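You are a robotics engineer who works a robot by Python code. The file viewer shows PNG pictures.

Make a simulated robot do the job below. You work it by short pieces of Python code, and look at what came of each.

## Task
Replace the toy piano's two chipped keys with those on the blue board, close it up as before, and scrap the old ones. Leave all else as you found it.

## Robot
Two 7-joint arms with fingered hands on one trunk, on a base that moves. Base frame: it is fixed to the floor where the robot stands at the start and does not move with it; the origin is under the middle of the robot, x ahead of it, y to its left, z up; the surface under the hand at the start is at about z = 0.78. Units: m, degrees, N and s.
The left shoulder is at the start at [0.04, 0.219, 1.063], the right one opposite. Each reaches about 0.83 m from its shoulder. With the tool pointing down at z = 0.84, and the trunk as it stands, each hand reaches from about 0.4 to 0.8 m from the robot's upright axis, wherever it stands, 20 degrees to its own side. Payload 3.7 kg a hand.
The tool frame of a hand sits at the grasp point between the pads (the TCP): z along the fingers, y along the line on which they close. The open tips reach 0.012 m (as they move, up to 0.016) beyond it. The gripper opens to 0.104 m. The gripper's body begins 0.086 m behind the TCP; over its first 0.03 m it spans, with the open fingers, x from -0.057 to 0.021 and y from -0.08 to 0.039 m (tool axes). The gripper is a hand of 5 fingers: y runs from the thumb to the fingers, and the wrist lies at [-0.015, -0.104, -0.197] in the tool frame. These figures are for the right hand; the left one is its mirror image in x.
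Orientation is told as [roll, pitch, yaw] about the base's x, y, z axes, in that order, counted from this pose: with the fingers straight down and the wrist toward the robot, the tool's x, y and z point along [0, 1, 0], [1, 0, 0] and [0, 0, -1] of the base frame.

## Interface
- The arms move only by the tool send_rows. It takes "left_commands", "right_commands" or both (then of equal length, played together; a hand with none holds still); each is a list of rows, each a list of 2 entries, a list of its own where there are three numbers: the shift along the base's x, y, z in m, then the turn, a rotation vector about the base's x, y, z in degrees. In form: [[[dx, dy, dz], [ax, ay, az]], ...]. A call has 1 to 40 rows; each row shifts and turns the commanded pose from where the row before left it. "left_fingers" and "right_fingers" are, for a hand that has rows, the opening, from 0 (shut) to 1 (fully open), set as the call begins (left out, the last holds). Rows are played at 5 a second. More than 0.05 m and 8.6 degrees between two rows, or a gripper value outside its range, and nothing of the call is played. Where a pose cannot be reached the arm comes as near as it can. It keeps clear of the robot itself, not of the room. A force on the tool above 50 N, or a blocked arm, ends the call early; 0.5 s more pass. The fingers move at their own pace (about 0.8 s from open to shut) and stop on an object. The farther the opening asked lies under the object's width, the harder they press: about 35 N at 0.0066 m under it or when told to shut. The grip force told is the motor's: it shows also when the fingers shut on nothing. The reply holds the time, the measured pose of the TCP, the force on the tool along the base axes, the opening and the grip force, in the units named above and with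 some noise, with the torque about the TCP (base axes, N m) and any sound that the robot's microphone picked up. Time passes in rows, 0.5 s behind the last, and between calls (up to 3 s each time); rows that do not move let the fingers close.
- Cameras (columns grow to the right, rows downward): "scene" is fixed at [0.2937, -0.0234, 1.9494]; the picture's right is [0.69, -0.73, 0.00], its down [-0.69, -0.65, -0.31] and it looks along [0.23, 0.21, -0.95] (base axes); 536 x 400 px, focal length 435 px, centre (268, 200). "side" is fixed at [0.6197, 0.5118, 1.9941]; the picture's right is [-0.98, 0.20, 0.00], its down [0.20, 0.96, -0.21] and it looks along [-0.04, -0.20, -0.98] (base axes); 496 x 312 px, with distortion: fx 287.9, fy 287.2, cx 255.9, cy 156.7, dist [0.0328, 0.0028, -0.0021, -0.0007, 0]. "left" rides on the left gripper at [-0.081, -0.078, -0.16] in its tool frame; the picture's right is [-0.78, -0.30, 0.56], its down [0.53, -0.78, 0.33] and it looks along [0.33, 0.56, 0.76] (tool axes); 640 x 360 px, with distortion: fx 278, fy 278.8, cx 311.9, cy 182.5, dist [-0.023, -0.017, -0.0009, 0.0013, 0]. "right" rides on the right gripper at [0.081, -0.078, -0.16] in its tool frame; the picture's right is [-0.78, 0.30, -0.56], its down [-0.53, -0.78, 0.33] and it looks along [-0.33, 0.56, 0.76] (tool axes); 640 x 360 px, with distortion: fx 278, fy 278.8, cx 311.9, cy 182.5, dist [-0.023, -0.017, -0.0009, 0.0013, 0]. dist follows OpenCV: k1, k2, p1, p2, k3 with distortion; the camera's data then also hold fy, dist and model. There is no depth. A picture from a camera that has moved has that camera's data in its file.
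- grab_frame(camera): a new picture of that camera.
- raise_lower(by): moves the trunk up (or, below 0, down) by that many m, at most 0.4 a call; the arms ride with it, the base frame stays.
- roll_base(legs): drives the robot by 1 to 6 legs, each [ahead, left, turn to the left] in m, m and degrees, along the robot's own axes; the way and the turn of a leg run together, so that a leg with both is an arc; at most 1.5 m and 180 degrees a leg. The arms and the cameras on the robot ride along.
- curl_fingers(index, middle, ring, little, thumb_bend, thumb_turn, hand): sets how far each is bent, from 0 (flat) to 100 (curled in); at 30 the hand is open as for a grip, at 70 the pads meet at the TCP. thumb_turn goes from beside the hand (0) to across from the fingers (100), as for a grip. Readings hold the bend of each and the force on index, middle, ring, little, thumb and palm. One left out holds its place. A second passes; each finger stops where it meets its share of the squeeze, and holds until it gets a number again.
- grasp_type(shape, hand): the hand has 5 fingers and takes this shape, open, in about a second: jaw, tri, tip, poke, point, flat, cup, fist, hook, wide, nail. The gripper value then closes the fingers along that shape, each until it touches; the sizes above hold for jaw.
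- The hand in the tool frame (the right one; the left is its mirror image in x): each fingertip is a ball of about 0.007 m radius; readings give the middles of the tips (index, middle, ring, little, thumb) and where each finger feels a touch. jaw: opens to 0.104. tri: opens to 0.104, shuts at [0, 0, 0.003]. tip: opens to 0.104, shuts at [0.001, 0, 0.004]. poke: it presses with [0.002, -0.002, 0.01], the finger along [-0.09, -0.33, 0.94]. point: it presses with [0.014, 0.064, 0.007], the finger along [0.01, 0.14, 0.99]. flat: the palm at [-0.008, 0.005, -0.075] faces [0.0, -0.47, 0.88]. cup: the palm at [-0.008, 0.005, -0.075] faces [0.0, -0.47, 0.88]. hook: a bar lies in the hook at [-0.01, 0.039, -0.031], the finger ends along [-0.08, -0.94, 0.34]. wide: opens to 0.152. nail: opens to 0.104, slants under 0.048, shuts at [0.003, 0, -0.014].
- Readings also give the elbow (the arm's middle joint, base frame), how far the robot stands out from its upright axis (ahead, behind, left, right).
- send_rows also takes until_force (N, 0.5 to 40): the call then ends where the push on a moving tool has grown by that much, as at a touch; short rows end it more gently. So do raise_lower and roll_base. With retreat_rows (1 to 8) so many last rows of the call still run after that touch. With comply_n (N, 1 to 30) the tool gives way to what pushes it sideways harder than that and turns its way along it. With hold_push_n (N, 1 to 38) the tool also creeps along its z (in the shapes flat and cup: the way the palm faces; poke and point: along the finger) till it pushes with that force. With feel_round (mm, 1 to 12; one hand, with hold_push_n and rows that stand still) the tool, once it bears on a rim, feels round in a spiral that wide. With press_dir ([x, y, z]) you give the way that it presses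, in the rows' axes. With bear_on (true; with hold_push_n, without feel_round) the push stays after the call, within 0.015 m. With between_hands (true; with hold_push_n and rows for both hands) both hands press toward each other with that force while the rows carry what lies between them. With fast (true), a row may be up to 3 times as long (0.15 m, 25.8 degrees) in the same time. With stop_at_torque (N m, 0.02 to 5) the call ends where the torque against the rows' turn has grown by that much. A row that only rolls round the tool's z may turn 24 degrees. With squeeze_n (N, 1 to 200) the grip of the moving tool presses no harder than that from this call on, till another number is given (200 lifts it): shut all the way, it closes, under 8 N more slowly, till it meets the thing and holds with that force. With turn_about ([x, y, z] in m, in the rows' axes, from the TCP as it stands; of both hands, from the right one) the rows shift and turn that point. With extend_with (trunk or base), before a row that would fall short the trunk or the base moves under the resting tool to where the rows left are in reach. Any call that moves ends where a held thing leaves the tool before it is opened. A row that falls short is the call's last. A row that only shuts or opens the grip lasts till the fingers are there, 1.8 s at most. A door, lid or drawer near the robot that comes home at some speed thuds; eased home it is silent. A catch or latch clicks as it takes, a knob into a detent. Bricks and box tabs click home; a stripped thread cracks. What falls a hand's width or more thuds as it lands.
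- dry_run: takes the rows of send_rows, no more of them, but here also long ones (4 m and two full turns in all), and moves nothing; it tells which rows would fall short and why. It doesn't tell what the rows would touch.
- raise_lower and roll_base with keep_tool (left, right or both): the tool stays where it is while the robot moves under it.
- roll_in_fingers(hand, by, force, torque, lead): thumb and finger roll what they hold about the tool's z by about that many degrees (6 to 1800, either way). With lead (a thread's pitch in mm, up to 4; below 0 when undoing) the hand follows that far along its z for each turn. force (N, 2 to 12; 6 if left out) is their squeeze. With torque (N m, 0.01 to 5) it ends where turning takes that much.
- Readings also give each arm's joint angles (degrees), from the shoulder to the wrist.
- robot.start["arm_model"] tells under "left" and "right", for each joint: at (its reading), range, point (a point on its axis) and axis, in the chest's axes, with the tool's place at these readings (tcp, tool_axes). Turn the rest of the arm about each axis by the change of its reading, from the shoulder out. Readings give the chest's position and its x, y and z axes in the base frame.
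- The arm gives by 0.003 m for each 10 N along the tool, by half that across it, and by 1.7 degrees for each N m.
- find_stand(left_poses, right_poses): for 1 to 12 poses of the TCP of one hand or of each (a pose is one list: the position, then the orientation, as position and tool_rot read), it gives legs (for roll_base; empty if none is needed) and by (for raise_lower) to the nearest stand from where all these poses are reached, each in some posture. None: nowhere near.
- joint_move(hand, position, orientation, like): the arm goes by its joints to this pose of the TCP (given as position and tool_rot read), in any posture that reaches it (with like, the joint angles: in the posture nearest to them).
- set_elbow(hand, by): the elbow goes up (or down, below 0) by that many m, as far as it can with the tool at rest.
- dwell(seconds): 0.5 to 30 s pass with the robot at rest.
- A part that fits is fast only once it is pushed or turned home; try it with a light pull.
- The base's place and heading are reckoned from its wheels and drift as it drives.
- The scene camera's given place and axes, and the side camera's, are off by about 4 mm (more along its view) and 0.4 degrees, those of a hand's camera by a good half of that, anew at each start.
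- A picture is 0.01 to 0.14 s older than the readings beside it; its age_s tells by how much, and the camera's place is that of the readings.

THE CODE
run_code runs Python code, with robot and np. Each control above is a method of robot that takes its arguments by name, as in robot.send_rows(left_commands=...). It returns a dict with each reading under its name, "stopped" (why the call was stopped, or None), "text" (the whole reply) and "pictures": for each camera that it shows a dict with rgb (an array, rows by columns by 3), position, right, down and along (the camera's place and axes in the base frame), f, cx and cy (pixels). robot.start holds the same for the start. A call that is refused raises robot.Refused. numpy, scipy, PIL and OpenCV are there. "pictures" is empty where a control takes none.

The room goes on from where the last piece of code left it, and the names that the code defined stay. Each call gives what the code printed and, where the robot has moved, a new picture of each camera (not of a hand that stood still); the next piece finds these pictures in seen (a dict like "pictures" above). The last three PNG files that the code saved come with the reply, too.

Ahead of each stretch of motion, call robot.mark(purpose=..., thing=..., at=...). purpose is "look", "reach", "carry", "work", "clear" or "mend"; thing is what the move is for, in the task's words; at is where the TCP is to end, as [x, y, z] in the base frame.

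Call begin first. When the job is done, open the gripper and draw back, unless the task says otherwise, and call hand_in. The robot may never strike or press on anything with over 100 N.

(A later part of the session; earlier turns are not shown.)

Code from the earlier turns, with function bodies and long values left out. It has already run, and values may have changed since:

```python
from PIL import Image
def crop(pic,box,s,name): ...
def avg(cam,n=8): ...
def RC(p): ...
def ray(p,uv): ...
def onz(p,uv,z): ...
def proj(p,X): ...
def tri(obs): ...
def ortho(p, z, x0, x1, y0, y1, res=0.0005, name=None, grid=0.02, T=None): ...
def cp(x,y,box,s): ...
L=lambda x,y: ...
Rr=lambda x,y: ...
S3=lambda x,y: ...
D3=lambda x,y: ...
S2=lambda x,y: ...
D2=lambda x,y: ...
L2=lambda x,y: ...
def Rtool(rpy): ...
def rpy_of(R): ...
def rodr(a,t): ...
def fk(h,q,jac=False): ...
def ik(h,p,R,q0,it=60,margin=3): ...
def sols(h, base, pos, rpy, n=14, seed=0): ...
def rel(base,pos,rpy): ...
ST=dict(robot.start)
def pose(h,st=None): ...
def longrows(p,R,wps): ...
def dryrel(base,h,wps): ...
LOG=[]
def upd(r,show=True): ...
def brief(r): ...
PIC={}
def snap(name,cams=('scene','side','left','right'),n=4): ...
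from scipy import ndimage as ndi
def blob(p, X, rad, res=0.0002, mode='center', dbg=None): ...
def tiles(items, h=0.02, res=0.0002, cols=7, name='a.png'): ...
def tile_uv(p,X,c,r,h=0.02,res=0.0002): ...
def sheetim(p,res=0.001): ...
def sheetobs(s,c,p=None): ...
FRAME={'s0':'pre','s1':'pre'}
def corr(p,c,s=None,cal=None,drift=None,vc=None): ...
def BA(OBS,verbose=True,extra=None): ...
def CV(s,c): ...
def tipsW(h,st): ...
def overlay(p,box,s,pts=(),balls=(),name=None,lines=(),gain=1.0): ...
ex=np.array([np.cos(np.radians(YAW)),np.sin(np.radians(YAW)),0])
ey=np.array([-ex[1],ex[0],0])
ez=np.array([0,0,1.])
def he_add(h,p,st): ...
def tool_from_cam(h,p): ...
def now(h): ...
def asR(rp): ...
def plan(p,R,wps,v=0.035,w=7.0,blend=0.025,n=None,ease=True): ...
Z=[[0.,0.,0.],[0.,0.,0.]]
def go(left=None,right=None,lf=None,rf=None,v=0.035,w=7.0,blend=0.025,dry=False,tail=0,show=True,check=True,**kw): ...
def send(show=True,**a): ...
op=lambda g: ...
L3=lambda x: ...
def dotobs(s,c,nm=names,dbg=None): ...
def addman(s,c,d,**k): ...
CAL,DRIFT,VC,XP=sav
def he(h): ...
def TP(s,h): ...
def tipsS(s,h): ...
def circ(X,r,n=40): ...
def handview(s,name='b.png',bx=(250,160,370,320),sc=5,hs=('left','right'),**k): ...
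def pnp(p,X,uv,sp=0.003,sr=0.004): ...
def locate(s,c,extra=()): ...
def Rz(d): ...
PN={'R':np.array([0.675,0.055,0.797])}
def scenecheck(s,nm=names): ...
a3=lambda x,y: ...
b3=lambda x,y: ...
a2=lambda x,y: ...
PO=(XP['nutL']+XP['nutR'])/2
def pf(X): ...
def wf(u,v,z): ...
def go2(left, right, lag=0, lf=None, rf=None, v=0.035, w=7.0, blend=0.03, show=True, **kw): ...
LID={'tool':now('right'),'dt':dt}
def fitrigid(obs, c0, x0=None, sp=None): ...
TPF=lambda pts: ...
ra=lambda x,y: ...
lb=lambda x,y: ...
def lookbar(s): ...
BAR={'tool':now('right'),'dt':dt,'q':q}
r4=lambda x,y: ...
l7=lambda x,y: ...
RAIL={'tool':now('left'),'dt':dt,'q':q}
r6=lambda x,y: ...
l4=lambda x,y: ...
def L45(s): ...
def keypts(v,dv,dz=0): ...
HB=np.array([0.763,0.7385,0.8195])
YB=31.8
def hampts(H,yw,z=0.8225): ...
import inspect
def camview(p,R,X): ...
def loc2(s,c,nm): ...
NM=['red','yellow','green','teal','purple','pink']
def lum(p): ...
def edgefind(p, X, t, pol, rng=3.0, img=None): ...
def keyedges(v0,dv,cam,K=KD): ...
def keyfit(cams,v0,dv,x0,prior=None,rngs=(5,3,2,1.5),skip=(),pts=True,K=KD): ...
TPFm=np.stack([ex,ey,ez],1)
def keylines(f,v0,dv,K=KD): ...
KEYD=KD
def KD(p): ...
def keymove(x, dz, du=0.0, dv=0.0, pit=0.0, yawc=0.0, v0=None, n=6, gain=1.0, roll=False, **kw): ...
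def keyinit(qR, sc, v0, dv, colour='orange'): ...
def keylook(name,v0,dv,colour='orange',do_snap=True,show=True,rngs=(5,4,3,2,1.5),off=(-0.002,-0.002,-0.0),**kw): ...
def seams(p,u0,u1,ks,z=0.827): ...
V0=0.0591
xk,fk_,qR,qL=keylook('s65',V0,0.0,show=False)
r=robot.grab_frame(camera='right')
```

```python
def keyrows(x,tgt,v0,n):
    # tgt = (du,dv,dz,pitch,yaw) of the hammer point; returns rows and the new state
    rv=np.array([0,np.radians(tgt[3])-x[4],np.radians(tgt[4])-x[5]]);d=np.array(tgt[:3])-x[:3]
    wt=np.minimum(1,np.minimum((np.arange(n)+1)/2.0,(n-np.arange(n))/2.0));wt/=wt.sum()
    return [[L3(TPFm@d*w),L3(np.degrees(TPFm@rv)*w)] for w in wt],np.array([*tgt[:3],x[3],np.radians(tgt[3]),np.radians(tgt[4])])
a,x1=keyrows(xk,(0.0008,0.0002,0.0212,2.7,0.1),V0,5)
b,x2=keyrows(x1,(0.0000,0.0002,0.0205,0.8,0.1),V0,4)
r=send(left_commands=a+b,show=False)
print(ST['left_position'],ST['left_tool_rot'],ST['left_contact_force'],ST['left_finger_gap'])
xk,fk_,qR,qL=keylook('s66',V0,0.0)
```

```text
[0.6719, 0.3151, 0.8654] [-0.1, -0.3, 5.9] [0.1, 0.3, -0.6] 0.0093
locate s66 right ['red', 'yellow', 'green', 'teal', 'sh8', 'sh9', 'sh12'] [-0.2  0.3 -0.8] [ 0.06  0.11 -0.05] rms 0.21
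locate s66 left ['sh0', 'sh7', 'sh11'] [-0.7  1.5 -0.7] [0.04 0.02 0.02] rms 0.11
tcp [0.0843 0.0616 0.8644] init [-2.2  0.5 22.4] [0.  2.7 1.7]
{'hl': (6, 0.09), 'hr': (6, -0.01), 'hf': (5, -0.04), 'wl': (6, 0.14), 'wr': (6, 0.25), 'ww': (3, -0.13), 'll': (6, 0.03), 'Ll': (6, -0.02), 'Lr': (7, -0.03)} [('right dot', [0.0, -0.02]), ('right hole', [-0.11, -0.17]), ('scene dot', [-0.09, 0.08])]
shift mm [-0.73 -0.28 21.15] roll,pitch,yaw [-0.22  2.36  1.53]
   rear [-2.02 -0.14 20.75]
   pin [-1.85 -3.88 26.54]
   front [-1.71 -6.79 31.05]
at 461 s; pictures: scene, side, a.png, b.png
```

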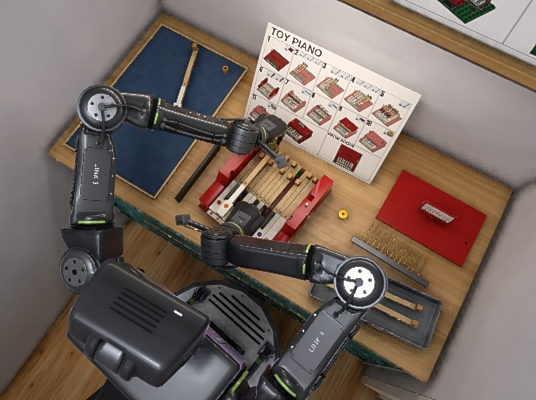

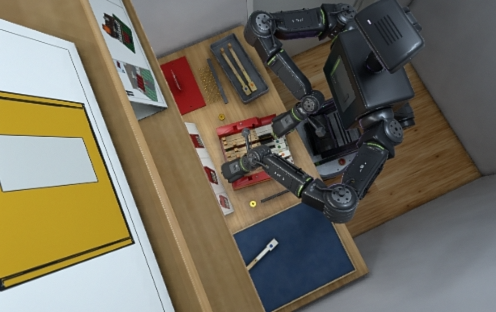

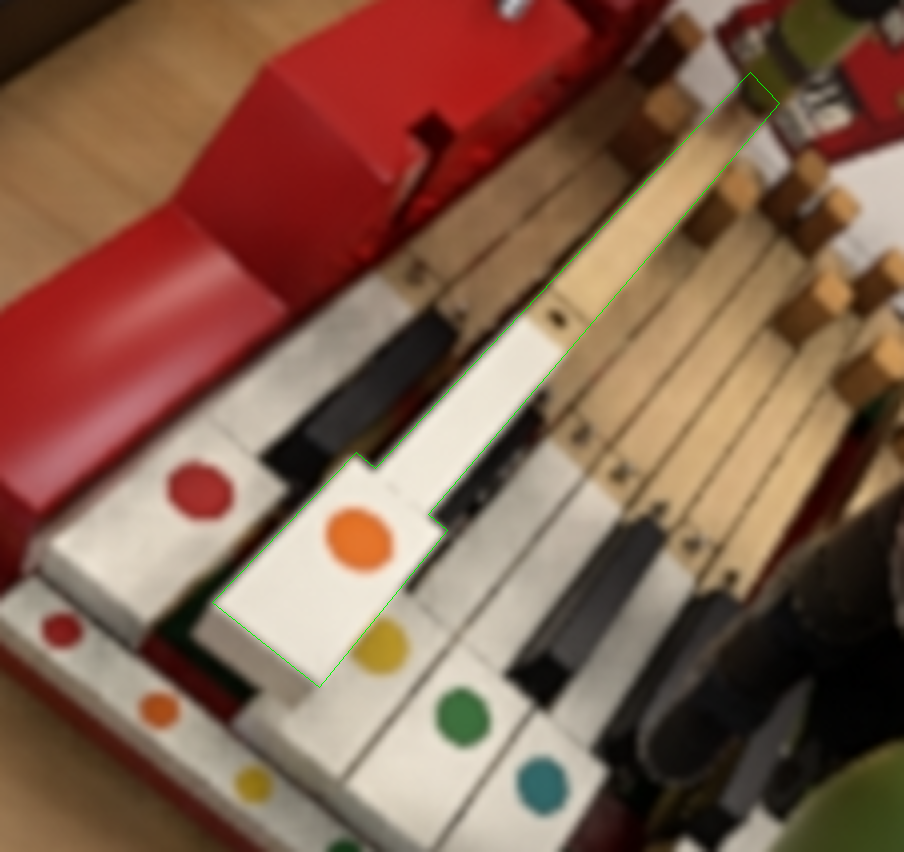

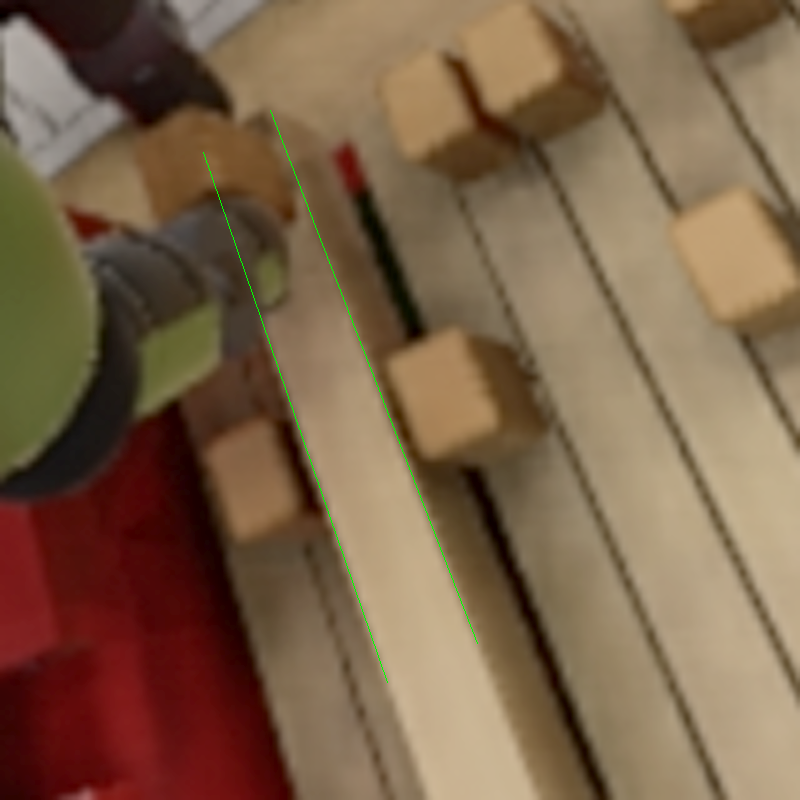

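```python
a,x1=keyrows(xk,(0.0003,0.0,0.0208,np.degrees(xk[4]),-0.7),V0,7)
r=send(left_commands=a,show=False)
print(ST['left_position'],ST['left_tool_rot'],ST['left_contact_force'],ST['left_finger_gap'])
xk,fk_,qR,qL=keylook('s67',V0,0.0)
```

```text
[0.6753, 0.316, 0.8645] [-0.1, -0.4, 3.7] [-0.5, 0.1, 0.5] 0.0092
locate s67 right ['red', 'yellow', 'green', 'teal', 'sh8', 'sh9', 'sh12'] [-0.2  0.1 -0.7] [ 0.1   0.13 -0.02] rms 0.17
locate s67 left ['sh0', 'sh1', 'sh7', 'sh11'] [-0.3 -0.1 -0.5] [ 0.08  0.01 -0.04] rms 0.22
tcp [0.0867 0.0621 0.863 ] init [ 0.2  1.  21. ] [ 0.   0.3 -0.3]
{'hl': (6, -0.01), 'hr': (6, 0.14), 'hf': (5, -0.08), 'wl': (6, 0.13), 'wr': (6, 0.32), 'ww': (3, -0.12), 'll': (6, -0.01), 'Ll': (6, -0.01), 'Lr': (7, -0.03)} [('right dot', [0.2, 0.09]), ('right hole', [-0.09, -0.16]), ('scene dot', [-0.03, 0.16])]
shift mm [ 0.94  0.26 19.9 ] roll,pitch,yaw [-0.12  0.37 -0.48]
   rear [ 0.74  0.11 19.84]
   pin [ 0.75  1.3  20.75]
   front [ 0.75  2.22 21.46]
at 463 s; pictures: scene, side, a.png, b.png
```

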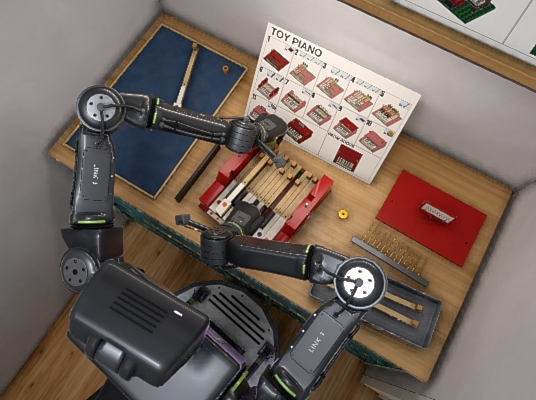

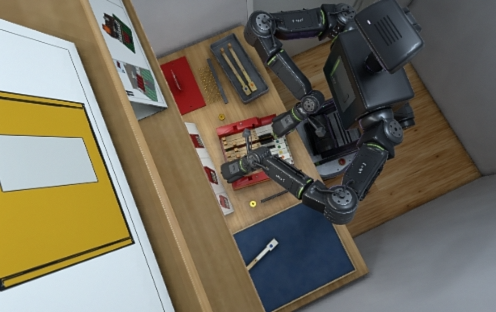

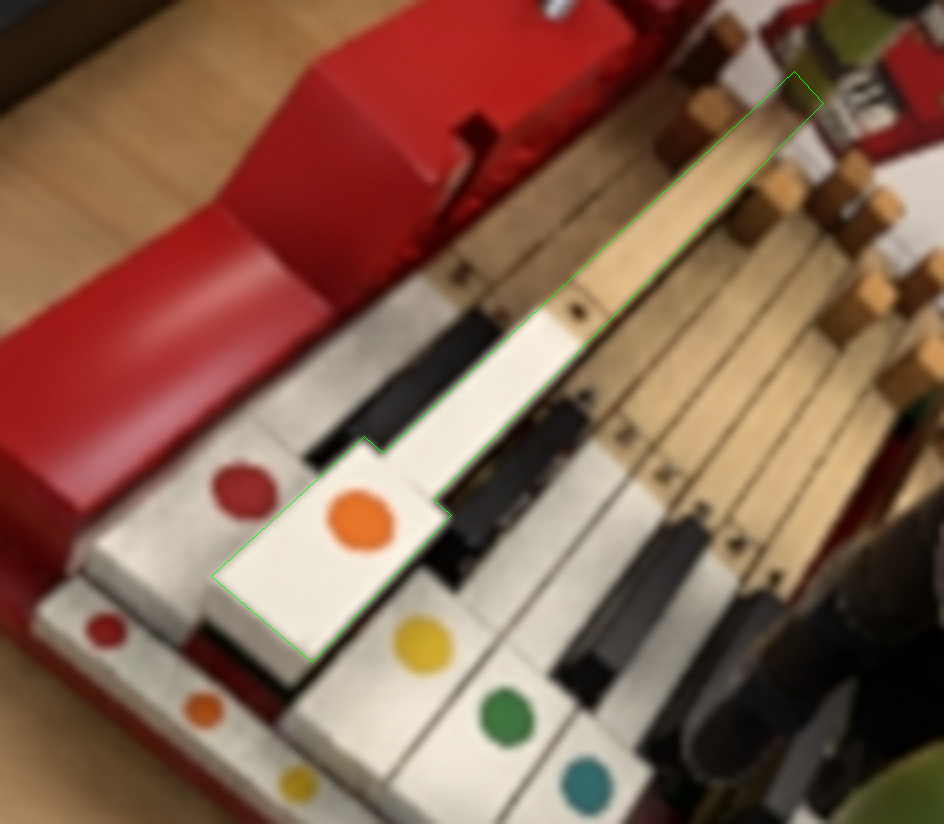

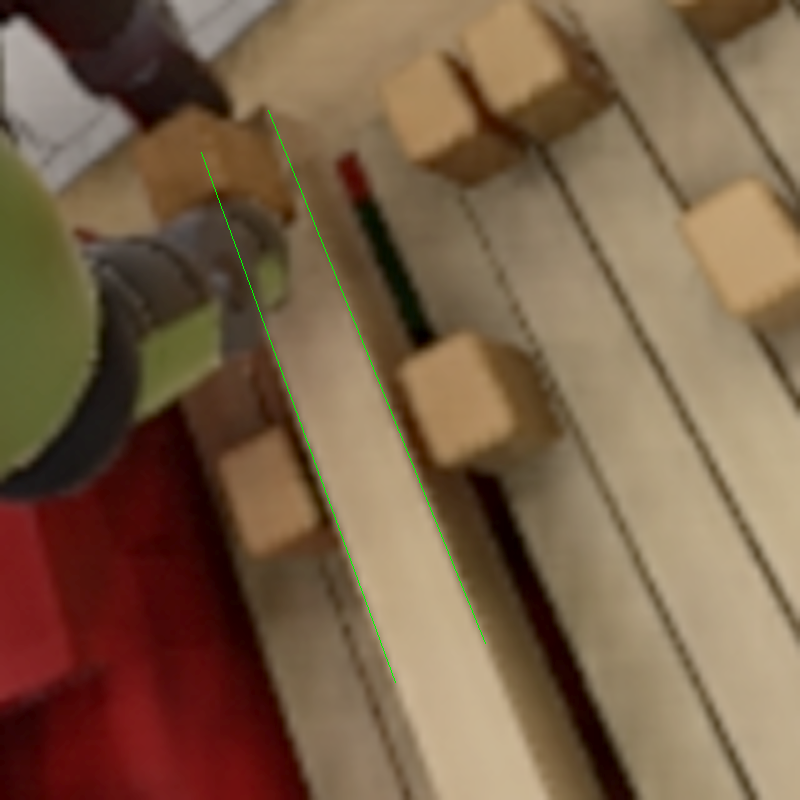

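```python
a,x1=keyrows(xk,(0.0004,0.0,0.0195,1.0,0.0),V0,3)
b,x2=keyrows(x1,(0.0004,0.0,0.0115,1.0,0.0),V0,6)
r=send(left_commands=a+b,until_force=4,show=False)
print(r['stopped'],ST['left_position'],ST['left_tool_rot'],ST['left_contact_force'],ST['left_finger_gap'])
xk,fk_,qR,qL=keylook('s68',V0,0.0)
```

```text
None [0.6736, 0.3153, 0.8549] [0.0, 0.1, 4.0] [0.6, 0.0, 0.0] 0.0092
locate s68 right ['red', 'yellow', 'green', 'teal', 'sh8', 'sh9', 'sh12'] [-0.   0.1 -1.2] [ 0.08  0.07 -0.02] rms 0.14
locate s68 left ['sh0', 'sh11'] [ 0.2  0.9 -1.1] [ 0.04  0.05 -0.04] rms 0.05
tcp [0.0854 0.0619 0.8548] init [-1.1  0.8 12.8] [ 0.   0.9 -0.1]
{'hl': (6, -0.24), 'hr': (6, -0.0), 'hf': (5, -0.1), 'wl': (6, 0.11), 'wr': (6, 0.26), 'ww': (3, -0.3), 'll': (6, -0.21), 'Ll': (6, 0.02), 'Lr': (5, -0.12)} [('right dot', [0.16, 0.17]), ('right hole', [0.0, -0.3]), ('scene dot', [0.11, 0.24])]
shift mm [-0.03  0.08 12.19] roll,pitch,yaw [-0.32  0.56 -0.29]
   rear [-0.33 -0.14 12.09]
   pin [-0.32  0.57 13.45]
   front [-0.32  1.13 14.51]
at 465 s; pictures: scene, left, side, a.png, b.png
```

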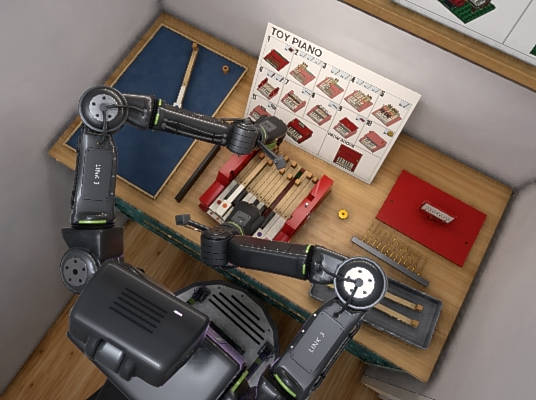

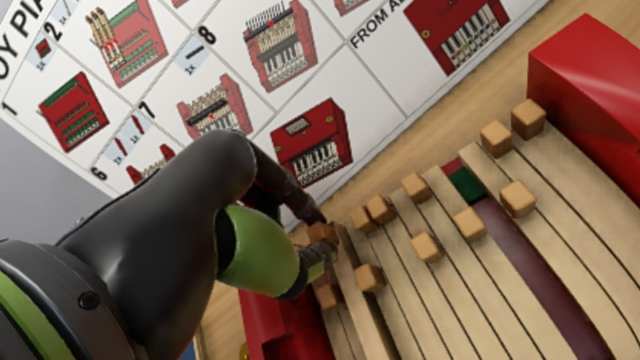

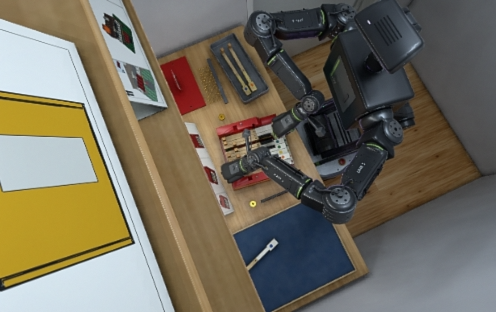

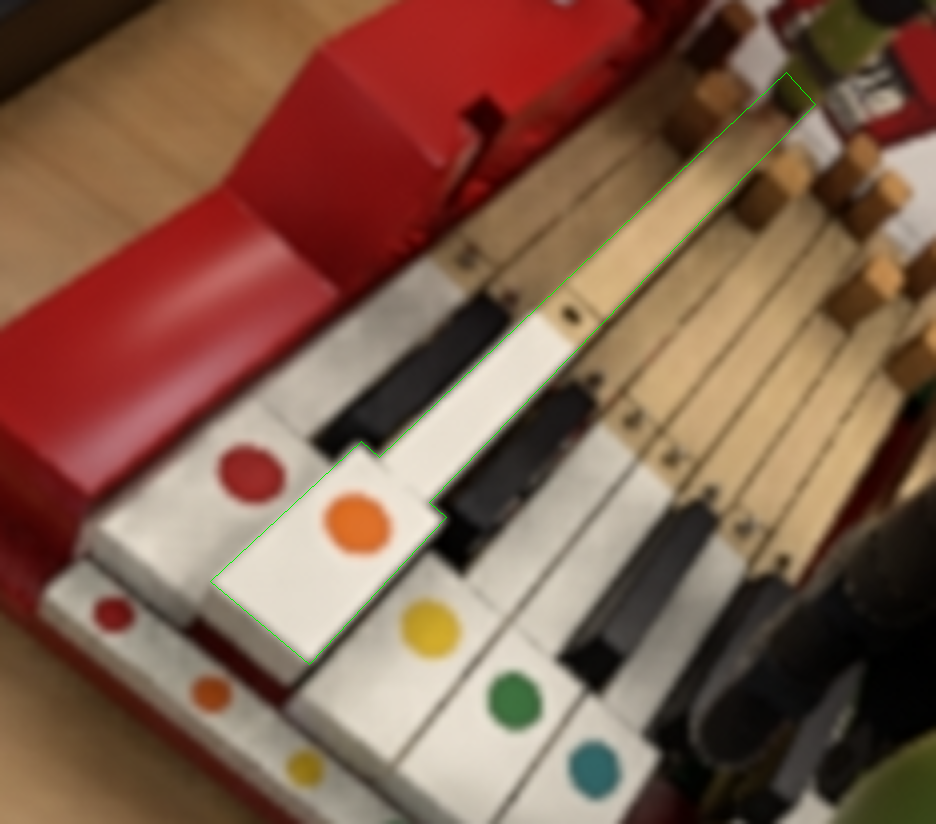

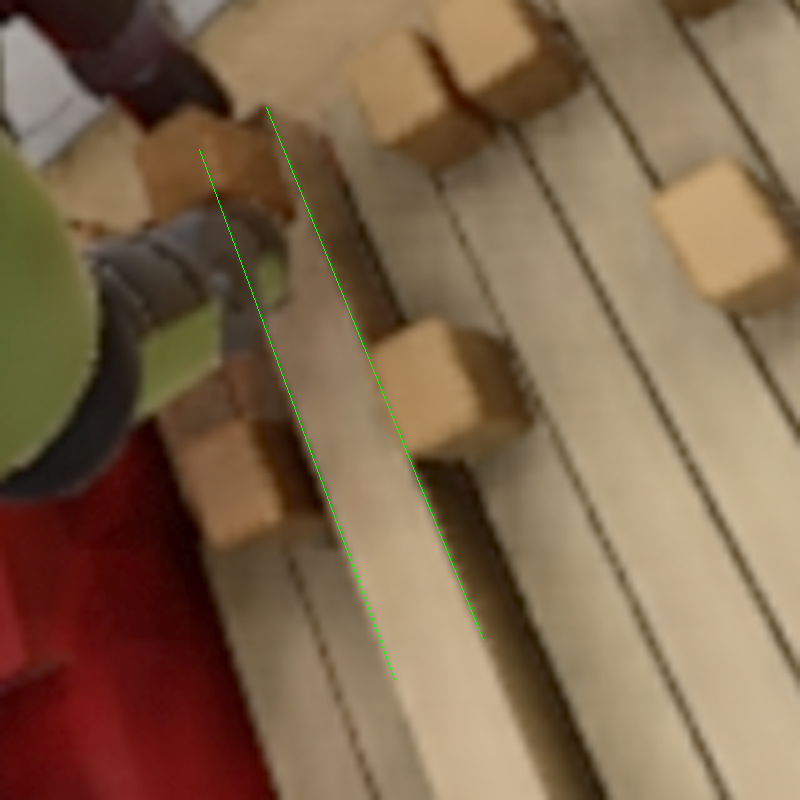

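```python
b,x2=keyrows(xk,(0.0,0.0,-0.002,0.0,-0.1),V0,9)
r=send(left_commands=b,until_force=3.5,show=False)
print(r['stopped'],ST['left_position'],ST['left_tool_rot'],ST['left_contact_force'],ST['left_finger_gap'])
xk,fk_,qR,qL=keylook('s69',V0,0.0,skip=('hl','hr','Ll','Lr','ll'),rngs=(3,2,1.5))
```

```text
None [0.6734, 0.3145, 0.8434] [-0.1, -0.4, 4.3] [1.1, 0.3, 2.7] 0.0092
locate s69 right ['red', 'yellow', 'green', 'teal', 'sh8', 'sh9', 'sh12'] [ 0.1  0.1 -1.4] [ 0.06  0.04 -0.02] rms 0.10
locate s69 left ['sh0', 'sh11'] [ 0.7  0.5 -0.2] [ 0.    0.   -0.01] rms 0.01
tcp [0.0857 0.062  0.8421] init [-0.8  0.9  0.1] [0.  0.8 0.1]
{'hf': (5, 0.01), 'wl': (6, 0.06), 'wr': (6, 0.15), 'ww': (3, -0.3)} [('right dot', [0.01, 0.02]), ('right hole', [-0.12, 0.28]), ('scene dot', [-0.0, 0.11])]
shift mm [ 0.46 -0.05 -1.88] roll,pitch,yaw [-0.04  0.69 -0.13]
   rear [ 0.09 -0.09 -2.  ]
   pin [ 0.1   0.23 -0.31]
   front [0.11 0.49 1.  ]
at 467 s; pictures: scene, left, side, a.png, b.png
```

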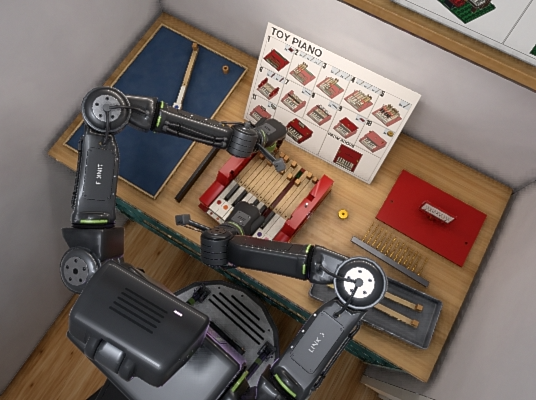

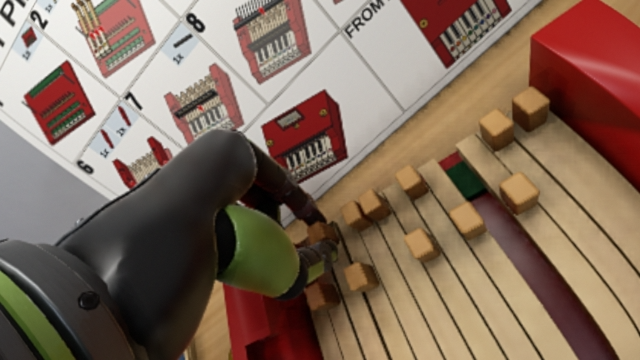

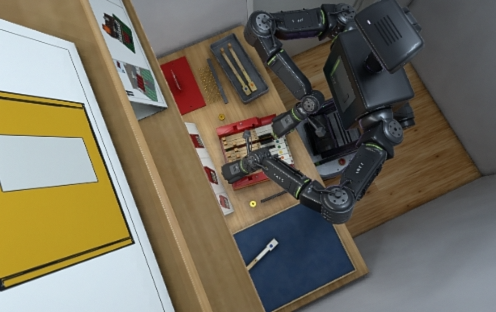

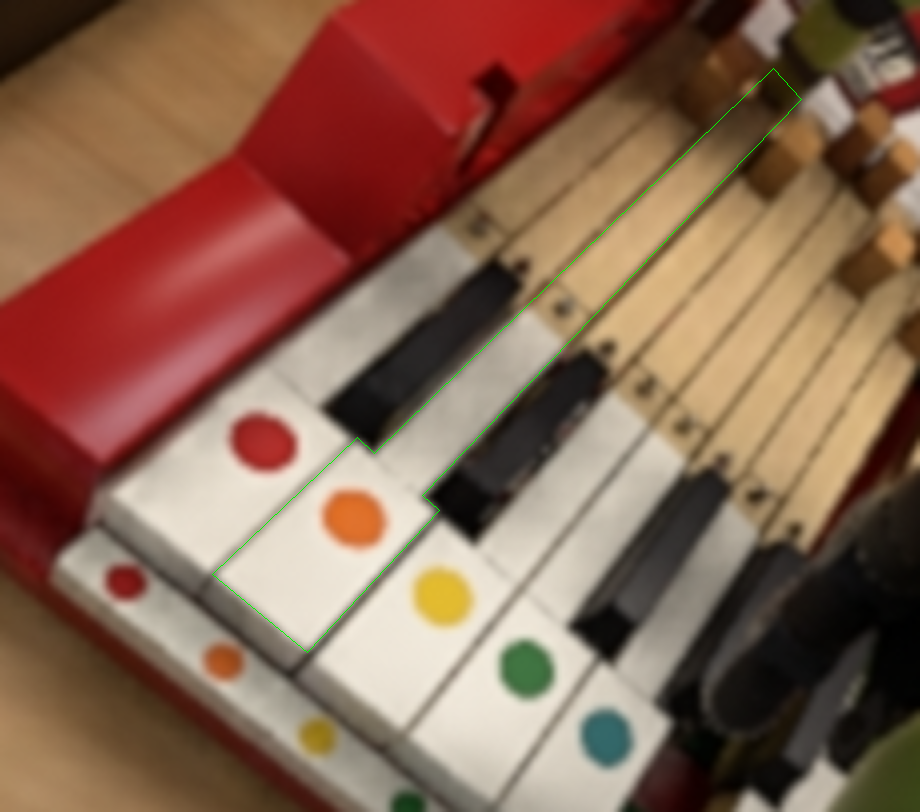

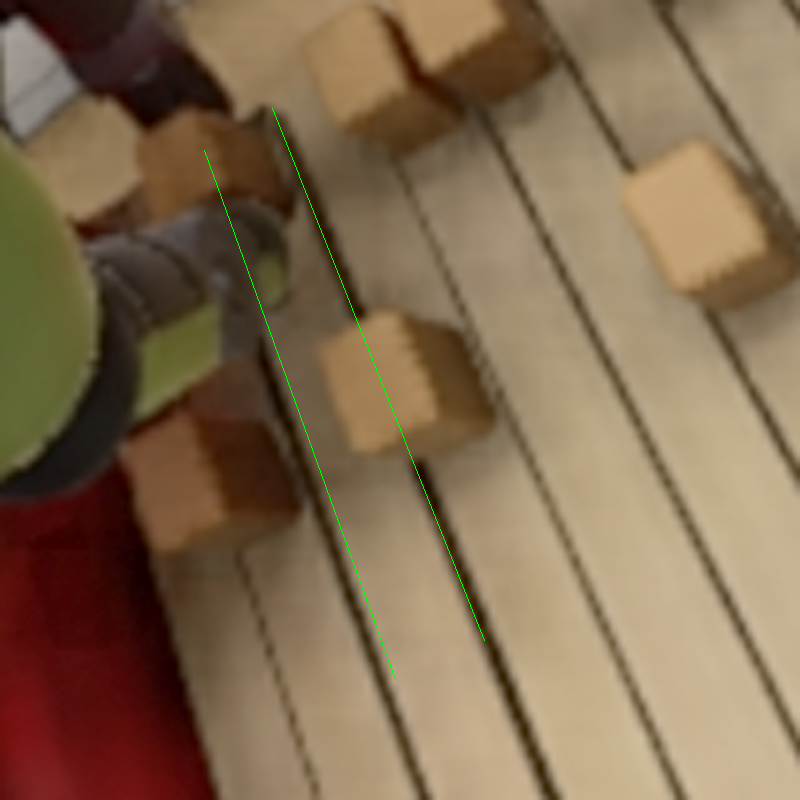

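```python
for tn_ in (0,-8,-10,-12,-15,-18):
    bx=(0.1218-0.008*(tn_!=0),0.1073,3.7+tn_,1.06)
    S_=sols('left',bx,HB,[0,0,YB],n=10)
    print(tn_,[(s_[0].round().astype(int).tolist(),round(s_[2],2)) for s_ in S_[:2]])
print(robot.find_stand(left_poses=[[*map(float,HB),0,0,YB],[float(HB[0]),float(HB[1]),0.87,0,2,YB]])['text'])
for nm,h,p_,rp in (('lid','right',LID['place'][0] if isinstance(LID['place'],tuple) else None,None),):
    print(LID,BAR,RAIL,PN)
```

```text
0 []
-8 []
-10 []
-12 []
-15 [([93, 46, 144, 17, 45, 43, 162], np.float64(0.2)), ([72, 47, 29, 17, -8, -58, -11], np.float64(0.2))]
-18 [([99, 48, 144, 25, 44, 39, 157], np.float64(0.2)), ([65, 49, 34, 25, -7, -62, -13], np.float64(0.2))]
legs: [[-0.075, 0.225, 0.0], [0.0, 0.0, -60.0]]
by: 0.0
{'tool': (array([0.6069, 0.2481, 0.9393]), array([[-0.0801,  0.9968, -0.0005],
       [ 0.9968,  0.0801,  0.0047],
       [ 0.0048, -0.0001, -1.    ]])), 'dt': array([-0.0001, -0.0006, -0.0001]), 'place': (array([ 0.8392, -0.1234,  0.8505]), array([[-0.1694,  0.9855,  0.001 ],
       [ 0.9855,  0.1694,  0.0079],
       [ 0.0076,  0.0023, -1.    ]]))} {'tool': (array([0.6195, 0.2444, 0.8636]), array([[-0.0835,  0.9912,  0.1026],
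       [ 0.9965,  0.0836,  0.0037],
       [-0.0049,  0.1026, -0.9947]])), 'dt': array([ 0.0008, -0.0001,  0.0003]), 'q': {'position': array([0.5181, 0.3198, 1.0177]), 'right': array([ 0.302 , -0.7484,  0.5904]), 'down': array([-0.6927, -0.5978, -0.4035]), 'along': array([ 0.655 , -0.2871, -0.699 ]), 'f': 278.0, 'cx': 311.9, 'cy': 182.5, 'fy': 278.8, 'dist': array([-0.023 , -0.017 , -0.0009,  0.0013,  0.    ]), 'model': 'radial', 'age_s': 0.048, 'rgb': array([[[191, 157, 109],
        [196, 162, 114],
        [200, 165, 117],
        ...,
        [141, 135, 133],
        [141, 134, 132],
        [141, 133, 132]],

       [[198, 164, 115],
        [199, 165, 116],
        [198, 165, 117],
        ...,
        [141, 135, 133],
        [141, 134, 132],
        [140, 134, 132]],

       [[201, 167, 119],
        [198, 164, 116],
        [189, 156, 109],
        ...,
        [141, 134, 133],
        [141, 135, 133],
        [141, 135, 133]],

       ...,

       [[187,  89,  92],
        [185,  88,  92],
        [186,  89,  93],
        ...,
        [ 49,  48,  47],
        [ 48,  48,  47],
        [ 49,  48,  48]],

       [[186,  87,  91],
        [186,  87,  91],
        [185,  87,  91],
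        ...,
        [ 48,  47,  46],
        [ 48,  47,  47],
        [ 48,  48,  48]],

       [[187,  88,  91],
        [186,  87,  91],
        [185,  86,  90],
        ...,
        [ 47,  46,  46],
        [ 48,  47,  47],
        [ 49,  48,  48]]], shape=(360, 640, 3), dtype=uint8), 'f32': array([[[191.25, 157.5 , 109.  ],
        [196.75, 162.5 , 114.  ],
        [200.5 , 165.75, 117.5 ],
        ...,
        [141.5 , 135.5 , 133.25],
        [141.25, 134.5 , 132.5 ],
        [141.  , 133.75, 132.25]],

       [[198.  , 164.  , 115.5 ],
        [199.  , 165.25, 116.75],
        [198.75, 165.  , 117.25],
        ...,
        [141.25, 135.  , 133.  ],
        [141.25, 134.5 , 132.75],
        [140.75, 134.  , 132.  ]],

       [[201.75, 167.5 , 119.  ],
        [198.25, 164.75, 116.75],
        [189.75, 156.5 , 109.5 ],
        ...,
        [141.25, 134.75, 133.  ],
        [141.5 , 135.  , 133.5 ],
        [141.75, 135.  , 133.  ]],

       ...,

       [[187.25,  89.  ,  92.75],
        [185.75,  88.25,  92.25],
        [186.  ,  89.  ,  93.  ],
        ...,
        [ 49.25,  48.25,  47.5 ],
        [ 48.5 ,  48.  ,  47.25],
        [ 49.  ,  48.75,  48.5 ]],

       [[186.75,  87.75,  91.5 ],
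        [186.25,  87.25,  91.75],
        [185.5 ,  87.  ,  91.25],
        ...,
        [ 48.25,  47.5 ,  46.5 ],
        [ 48.5 ,  47.75,  47.25],
        [ 48.75,  48.  ,  48.  ]],

       [[187.25,  88.5 ,  91.75],
        [186.75,  87.5 ,  91.5 ],
        [185.75,  86.25,  90.5 ],
        ...,
        [ 47.75,  46.75,  46.  ],
        [ 48.5 ,  47.75,  47.25],
        [ 49.  ,  48.25,  48.  ]]], shape=(360, 640, 3), dtype=float32)}, 'place': (array([ 0.665 , -0.124 ,  0.7936]), array([[-0.2159,  0.9757,  0.0366],
       [ 0.9742,  0.2128,  0.0755],
       [ 0.0659,  0.052 , -0.9965]]))} {'tool': (array([0.5453, 0.2428, 0.8598]), array([[-0.0865,  0.9963, -0.0009],
       [ 0.9962,  0.0865,  0.0018],
       [ 0.0019, -0.0008, -1.    ]])), 'dt': array([-0.0006, -0.0003,  0.0004]), 'q': {'position': array([0.4745, 0.1545, 1.0193]), 'right': array([-0.2301, -0.7971, -0.5583]), 'down': array([-0.8214,  0.4667, -0.3277]), 'along': array([ 0.5218,  0.3832, -0.7621]), 'f': 278.0, 'cx': 311.9, 'cy': 182.5, 'fy': 278.8, 'dist': array([-0.023 , -0.017 , -0.0009,  0.0013,  0.    ]), 'model': 'radial', 'age_s': 0.028, 'rgb': array([[[180, 181, 184],
        [180, 181, 183],
        [180, 181, 183],
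        ...,
        [122,  92,  56],
        [121,  91,  55],
        [121,  91,  55]],

       [[180, 181, 183],
        [180, 181, 183],
        [180, 181, 183],
        ...,
        [123,  93,  57],
        [122,  92,  56],
        [122,  92,  56]],

       [[179, 180, 182],
        [180, 181, 183],
        [180, 181, 183],
        ...,
        [123,  93,  57],
        [123,  92,  56],
        [123,  93,  57]],

       ...,

       [[ 22,  21,  21],
        [ 23,  22,  22],
        [ 25,  24,  24],
        ...,
        [137, 111,  81],
        [139, 113,  82],
        [141, 115,  84]],

       [[ 21,  21,  21],
        [ 22,  21,  21],
        [ 24,  22,  22],
        ...,
        [140, 114,  83],
        [142, 116,  84],
        [145, 119,  86]],

       [[ 21,  19,  20],
        [ 22,  21,  21],
        [ 22,  21,  21],
        ...,
        [143, 116,  84],
        [145, 119,  86],
        [147, 121,  87]]], shape=(360, 640, 3), dtype=uint8), 'f32': array([[[180.25, 181.5 , 184.  ],
        [180.  , 181.  , 183.5 ],
        [180.25, 181.  , 183.75],
        ...,
        [122.  ,  92.25,  56.5 ],
        [121.25,  91.25,  55.5 ],
        [121.25,  91.5 ,  55.  ]],

       [[180.5 , 181.25, 183.5 ],
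        [180.25, 181.25, 183.5 ],
        [180.  , 181.  , 183.  ],
        ...,
        [123.5 ,  93.5 ,  57.5 ],
        [122.75,  92.5 ,  56.5 ],
        [122.5 ,  92.5 ,  56.25]],

       [[179.75, 180.25, 182.5 ],
        [180.5 , 181.  , 183.  ],
        [180.5 , 181.  , 183.25],
        ...,
        [123.5 ,  93.5 ,  57.25],
        [123.  ,  92.75,  56.5 ],
        [123.75,  93.75,  57.25]],

       ...,

       [[ 22.5 ,  21.25,  21.75],
        [ 23.25,  22.5 ,  22.75],
        [ 25.75,  24.75,  24.5 ],
        ...,
        [137.5 , 111.25,  81.25],
        [139.75, 113.  ,  82.5 ],
        [141.75, 115.75,  84.  ]],

       [[ 21.5 ,  21.  ,  21.5 ],
        [ 22.25,  21.25,  21.5 ],
        [ 24.  ,  22.75,  22.5 ],
        ...,
        [140.5 , 114.  ,  83.  ],
        [142.75, 116.25,  84.25],
        [145.5 , 119.  ,  86.5 ]],

       [[ 21.  ,  19.25,  20.25],
        [ 22.5 ,  21.  ,  21.75],
        [ 22.75,  21.5 ,  21.75],
        ...,
        [143.75, 116.5 ,  84.5 ],
        [145.75, 119.  ,  86.  ],
        [147.75, 121.  ,  87.75]]], shape=(360, 640, 3), dtype=float32)}, 'place': (array([0.4858, 0.4335, 0.8072]), array([[ 0.9857,  0.1682,  0.0074],
       [ 0.1684, -0.9848, -0.0415],
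       [ 0.0003,  0.0422, -0.9991]]))} {'R': array([0.675, 0.055, 0.797]), 'R_tool': (array([0.6763, 0.0563, 0.7937]), array([[-0.3362,  0.9418, -0.0022],
       [ 0.9415,  0.336 , -0.0254],
       [-0.0232, -0.0106, -0.9997]])), 'L': array([0.62 , 0.455, 0.794]), 'L_tool': (array([0.6196, 0.4539, 0.7938]), array([[-0.2616,  0.965 ,  0.0196],
       [ 0.9651,  0.2614,  0.0119],
       [ 0.0063,  0.022 , -0.9997]]))}
at 467 s; pictures: scene, side
```

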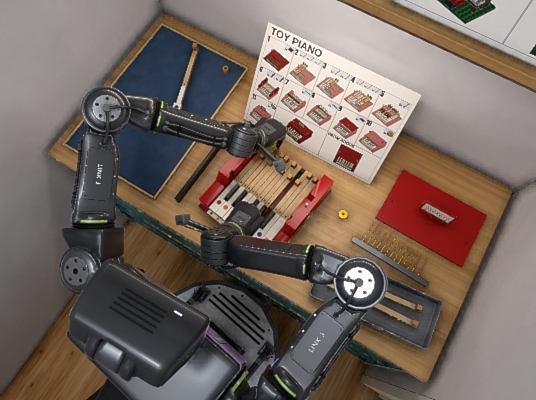

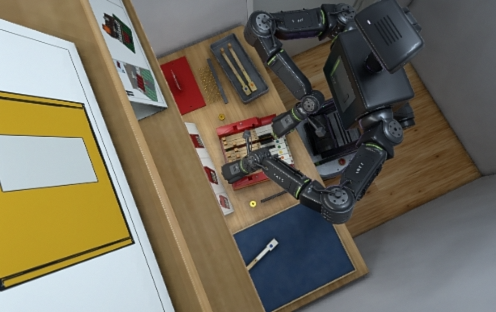

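```python
for t in LOG:
    if 'leg' in t: print([l for l in t.split('\n') if 'leg' in l or 'heading' in l or 'stands' in l or 'stopped' in l])
ims=[]
for s_,c in (('s59','scene'),('s59','side')):
    ims.append(ortho(CV(s_,c),0.25,-0.35,0.65,-0.4,0.6,0.0015,None,0.1))
Image.fromarray(np.hstack(ims)).save('a.png')
k0=list(PIC.keys())[0];print(k0)
ims=[ortho(robot.start['pictures'][c],0.25,-0.45,0.55,-0.5,0.5,0.0015,None,0.1) for c in('scene','side')]
Image.fromarray(np.hstack(ims)).save('b.png')
```

```text
['robot x, y, heading: [0.1217, 0.1073, 3.7]', 'stands out: [0.541, 0.396, 0.564, 0.361]', "stopped in leg 1: the robot was blocked (the scanner: something stands in the base's way); the commanded pose is now the measured one"]
s0
at 467 s; pictures: a.png, b.png
```

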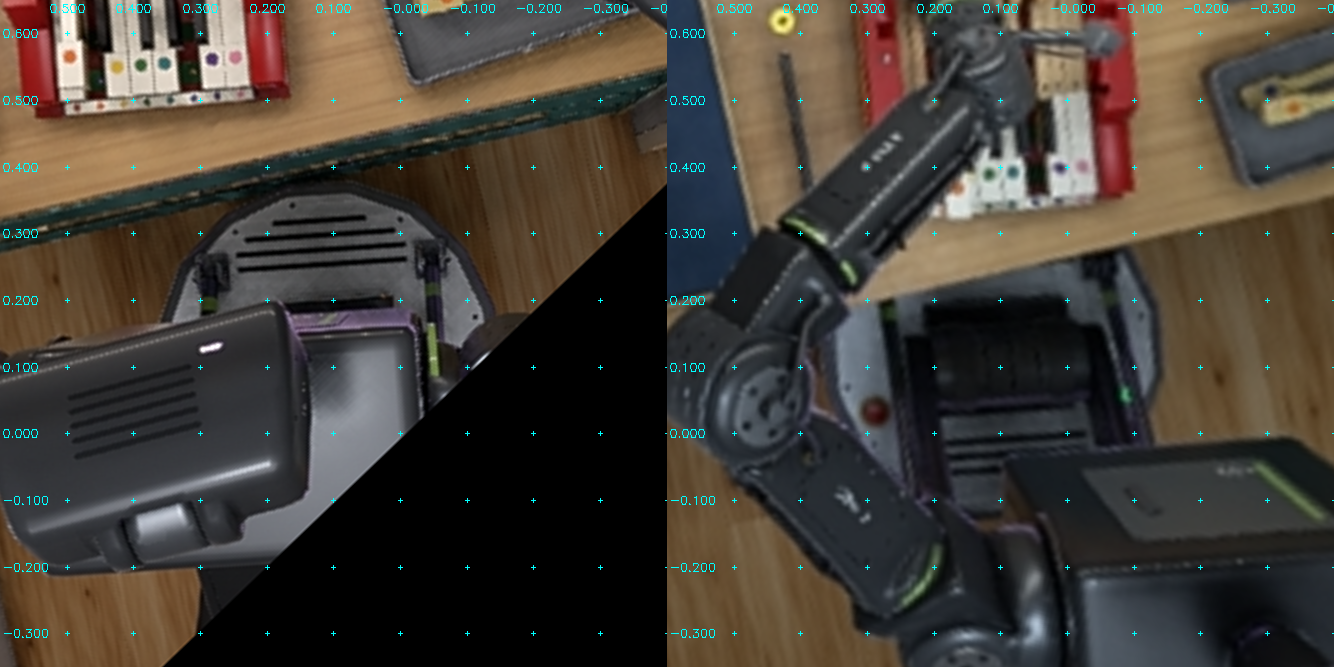

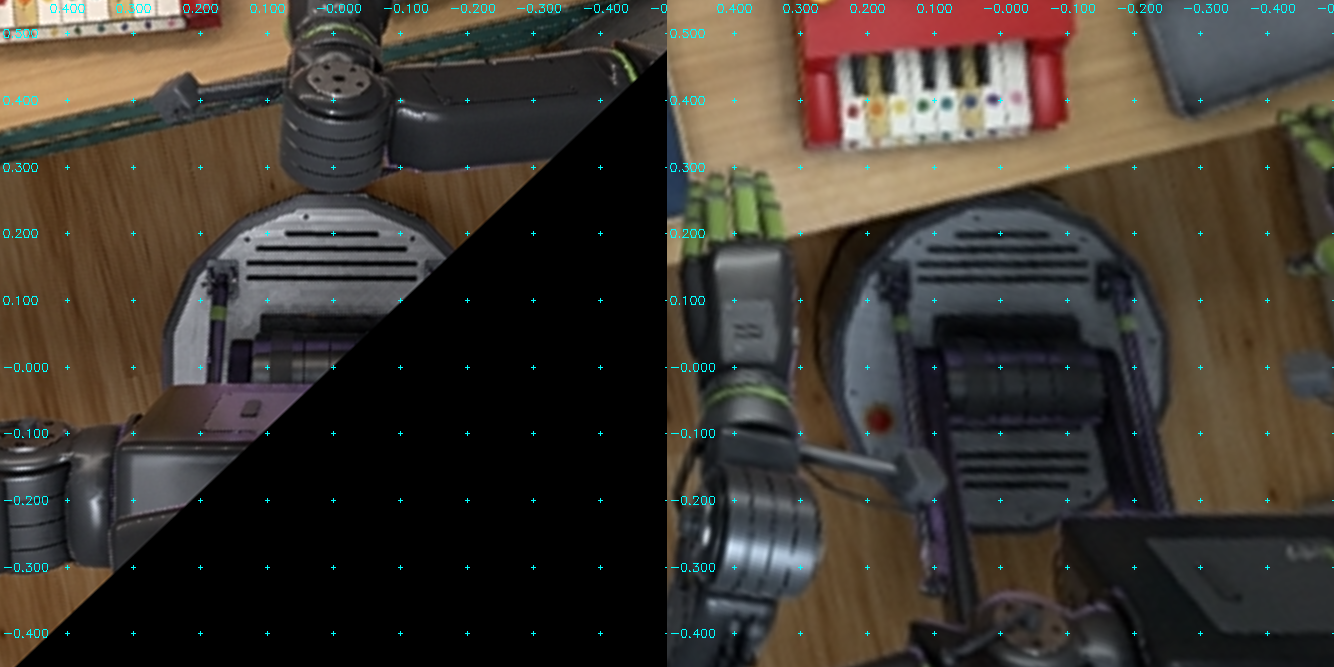

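```python
pL,RL=now('left');pR,RR=now('right')
WP2=wf(-0.145,-0.115,0.885)
LW=[(pL+[0,0,0.075],RL),([0.47,0.66,0.93],Rtool([0,0,52]))]
RW=[(WP2,Rtool([0,0,15]))]
a=plan(pL,RL,LW,0.035,7,0.03);b=[Z]*3+plan(pR,RR,RW,0.02,7,0.03);N=max(len(a),len(b));a+=[Z]*(N-len(a));b+=[Z]*(N-len(b))
t=robot.dry_run(left_commands=a,right_commands=b)['text'];print(N,t)
assert 'short' not in t
robot.mark(purpose='clear',thing='new orange key, seated',at=[float(x) for x in pL+[0,0,0.075]])
r=send(left_commands=[Z]*2,left_fingers=op(0.021),show=False)
print(ST['left_finger_gap'],ST['left_finger forces'],ST['left_position'])
```

```text
16 every row is in reach
left fingertips at the last pose, as now bent (base frame): [[0.48, 0.666, 0.926], [0.464, 0.662, 0.989], [0.45, 0.671, 0.995], [0.44, 0.678, 1.001], [0.465, 0.648, 0.928]]
right fingertips at the last pose, as now bent (base frame): [[0.476, 0.125, 0.88], [0.459, 0.111, 0.93], [0.459, 0.094, 0.938], [0.461, 0.083, 0.945], [0.442, 0.116, 0.88]]
0.0195 [0.0, 0.0, 0.0, 0.0, 0.1, 0.0] [0.6746, 0.3146, 0.8418]
at 468 s; pictures: scene, left, side
```

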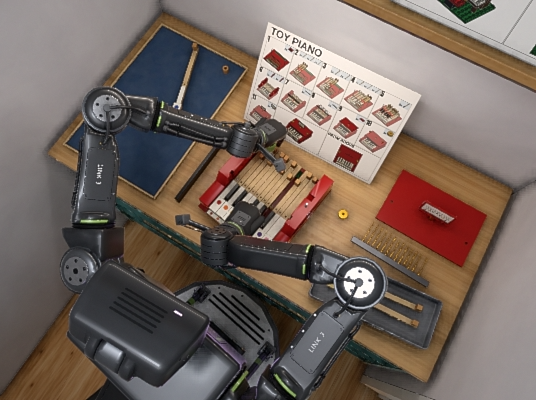

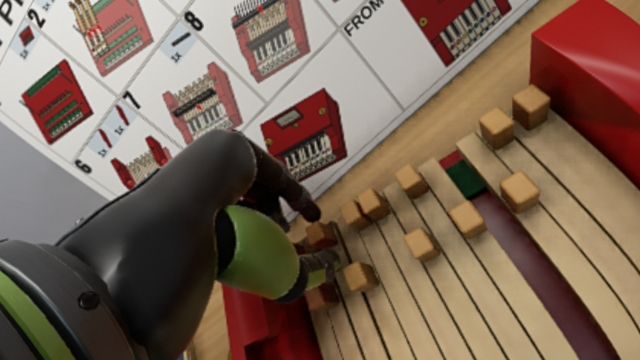

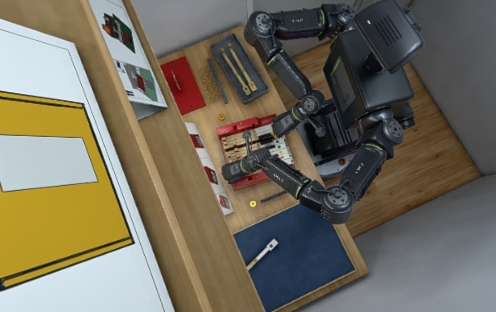

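```python
robot.mark(purpose='reach',thing='new blue key on the blue board',at=[float(x) for x in HB])
r=send(left_commands=a,right_commands=b,left_fingers=op(0.021),show=False)
snap('s70',n=4)
r=upd(robot.roll_base(legs=[[-0.008,0,-22]]))
print(ST['robot x, y, heading'])
snap('s71',n=6)
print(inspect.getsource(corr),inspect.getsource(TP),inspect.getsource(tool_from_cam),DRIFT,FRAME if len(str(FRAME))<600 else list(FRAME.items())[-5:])
```

```text
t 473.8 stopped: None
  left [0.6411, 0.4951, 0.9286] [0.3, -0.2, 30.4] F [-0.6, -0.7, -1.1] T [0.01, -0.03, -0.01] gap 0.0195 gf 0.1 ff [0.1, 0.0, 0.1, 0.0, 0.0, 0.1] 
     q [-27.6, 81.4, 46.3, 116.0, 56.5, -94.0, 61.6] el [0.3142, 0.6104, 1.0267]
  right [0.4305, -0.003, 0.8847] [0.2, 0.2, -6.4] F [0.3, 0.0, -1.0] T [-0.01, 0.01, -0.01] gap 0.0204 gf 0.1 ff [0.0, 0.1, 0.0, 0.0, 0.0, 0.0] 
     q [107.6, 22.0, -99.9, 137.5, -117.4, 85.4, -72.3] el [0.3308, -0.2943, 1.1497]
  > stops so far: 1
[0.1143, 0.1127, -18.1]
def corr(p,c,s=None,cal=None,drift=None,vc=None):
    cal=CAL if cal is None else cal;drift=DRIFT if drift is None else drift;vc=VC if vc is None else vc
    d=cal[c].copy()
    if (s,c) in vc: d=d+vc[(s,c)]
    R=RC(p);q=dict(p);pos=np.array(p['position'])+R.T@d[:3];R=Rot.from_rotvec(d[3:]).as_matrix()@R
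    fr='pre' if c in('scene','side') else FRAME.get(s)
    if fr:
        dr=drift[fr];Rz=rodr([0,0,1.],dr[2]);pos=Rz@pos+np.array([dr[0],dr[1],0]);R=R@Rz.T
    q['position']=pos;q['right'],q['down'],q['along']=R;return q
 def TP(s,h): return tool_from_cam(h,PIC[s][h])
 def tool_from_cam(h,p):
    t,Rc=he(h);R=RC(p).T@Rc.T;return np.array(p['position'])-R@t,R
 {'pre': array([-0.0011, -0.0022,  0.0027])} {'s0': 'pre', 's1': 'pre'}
at 474 s; pictures: scene, right, left, side
```

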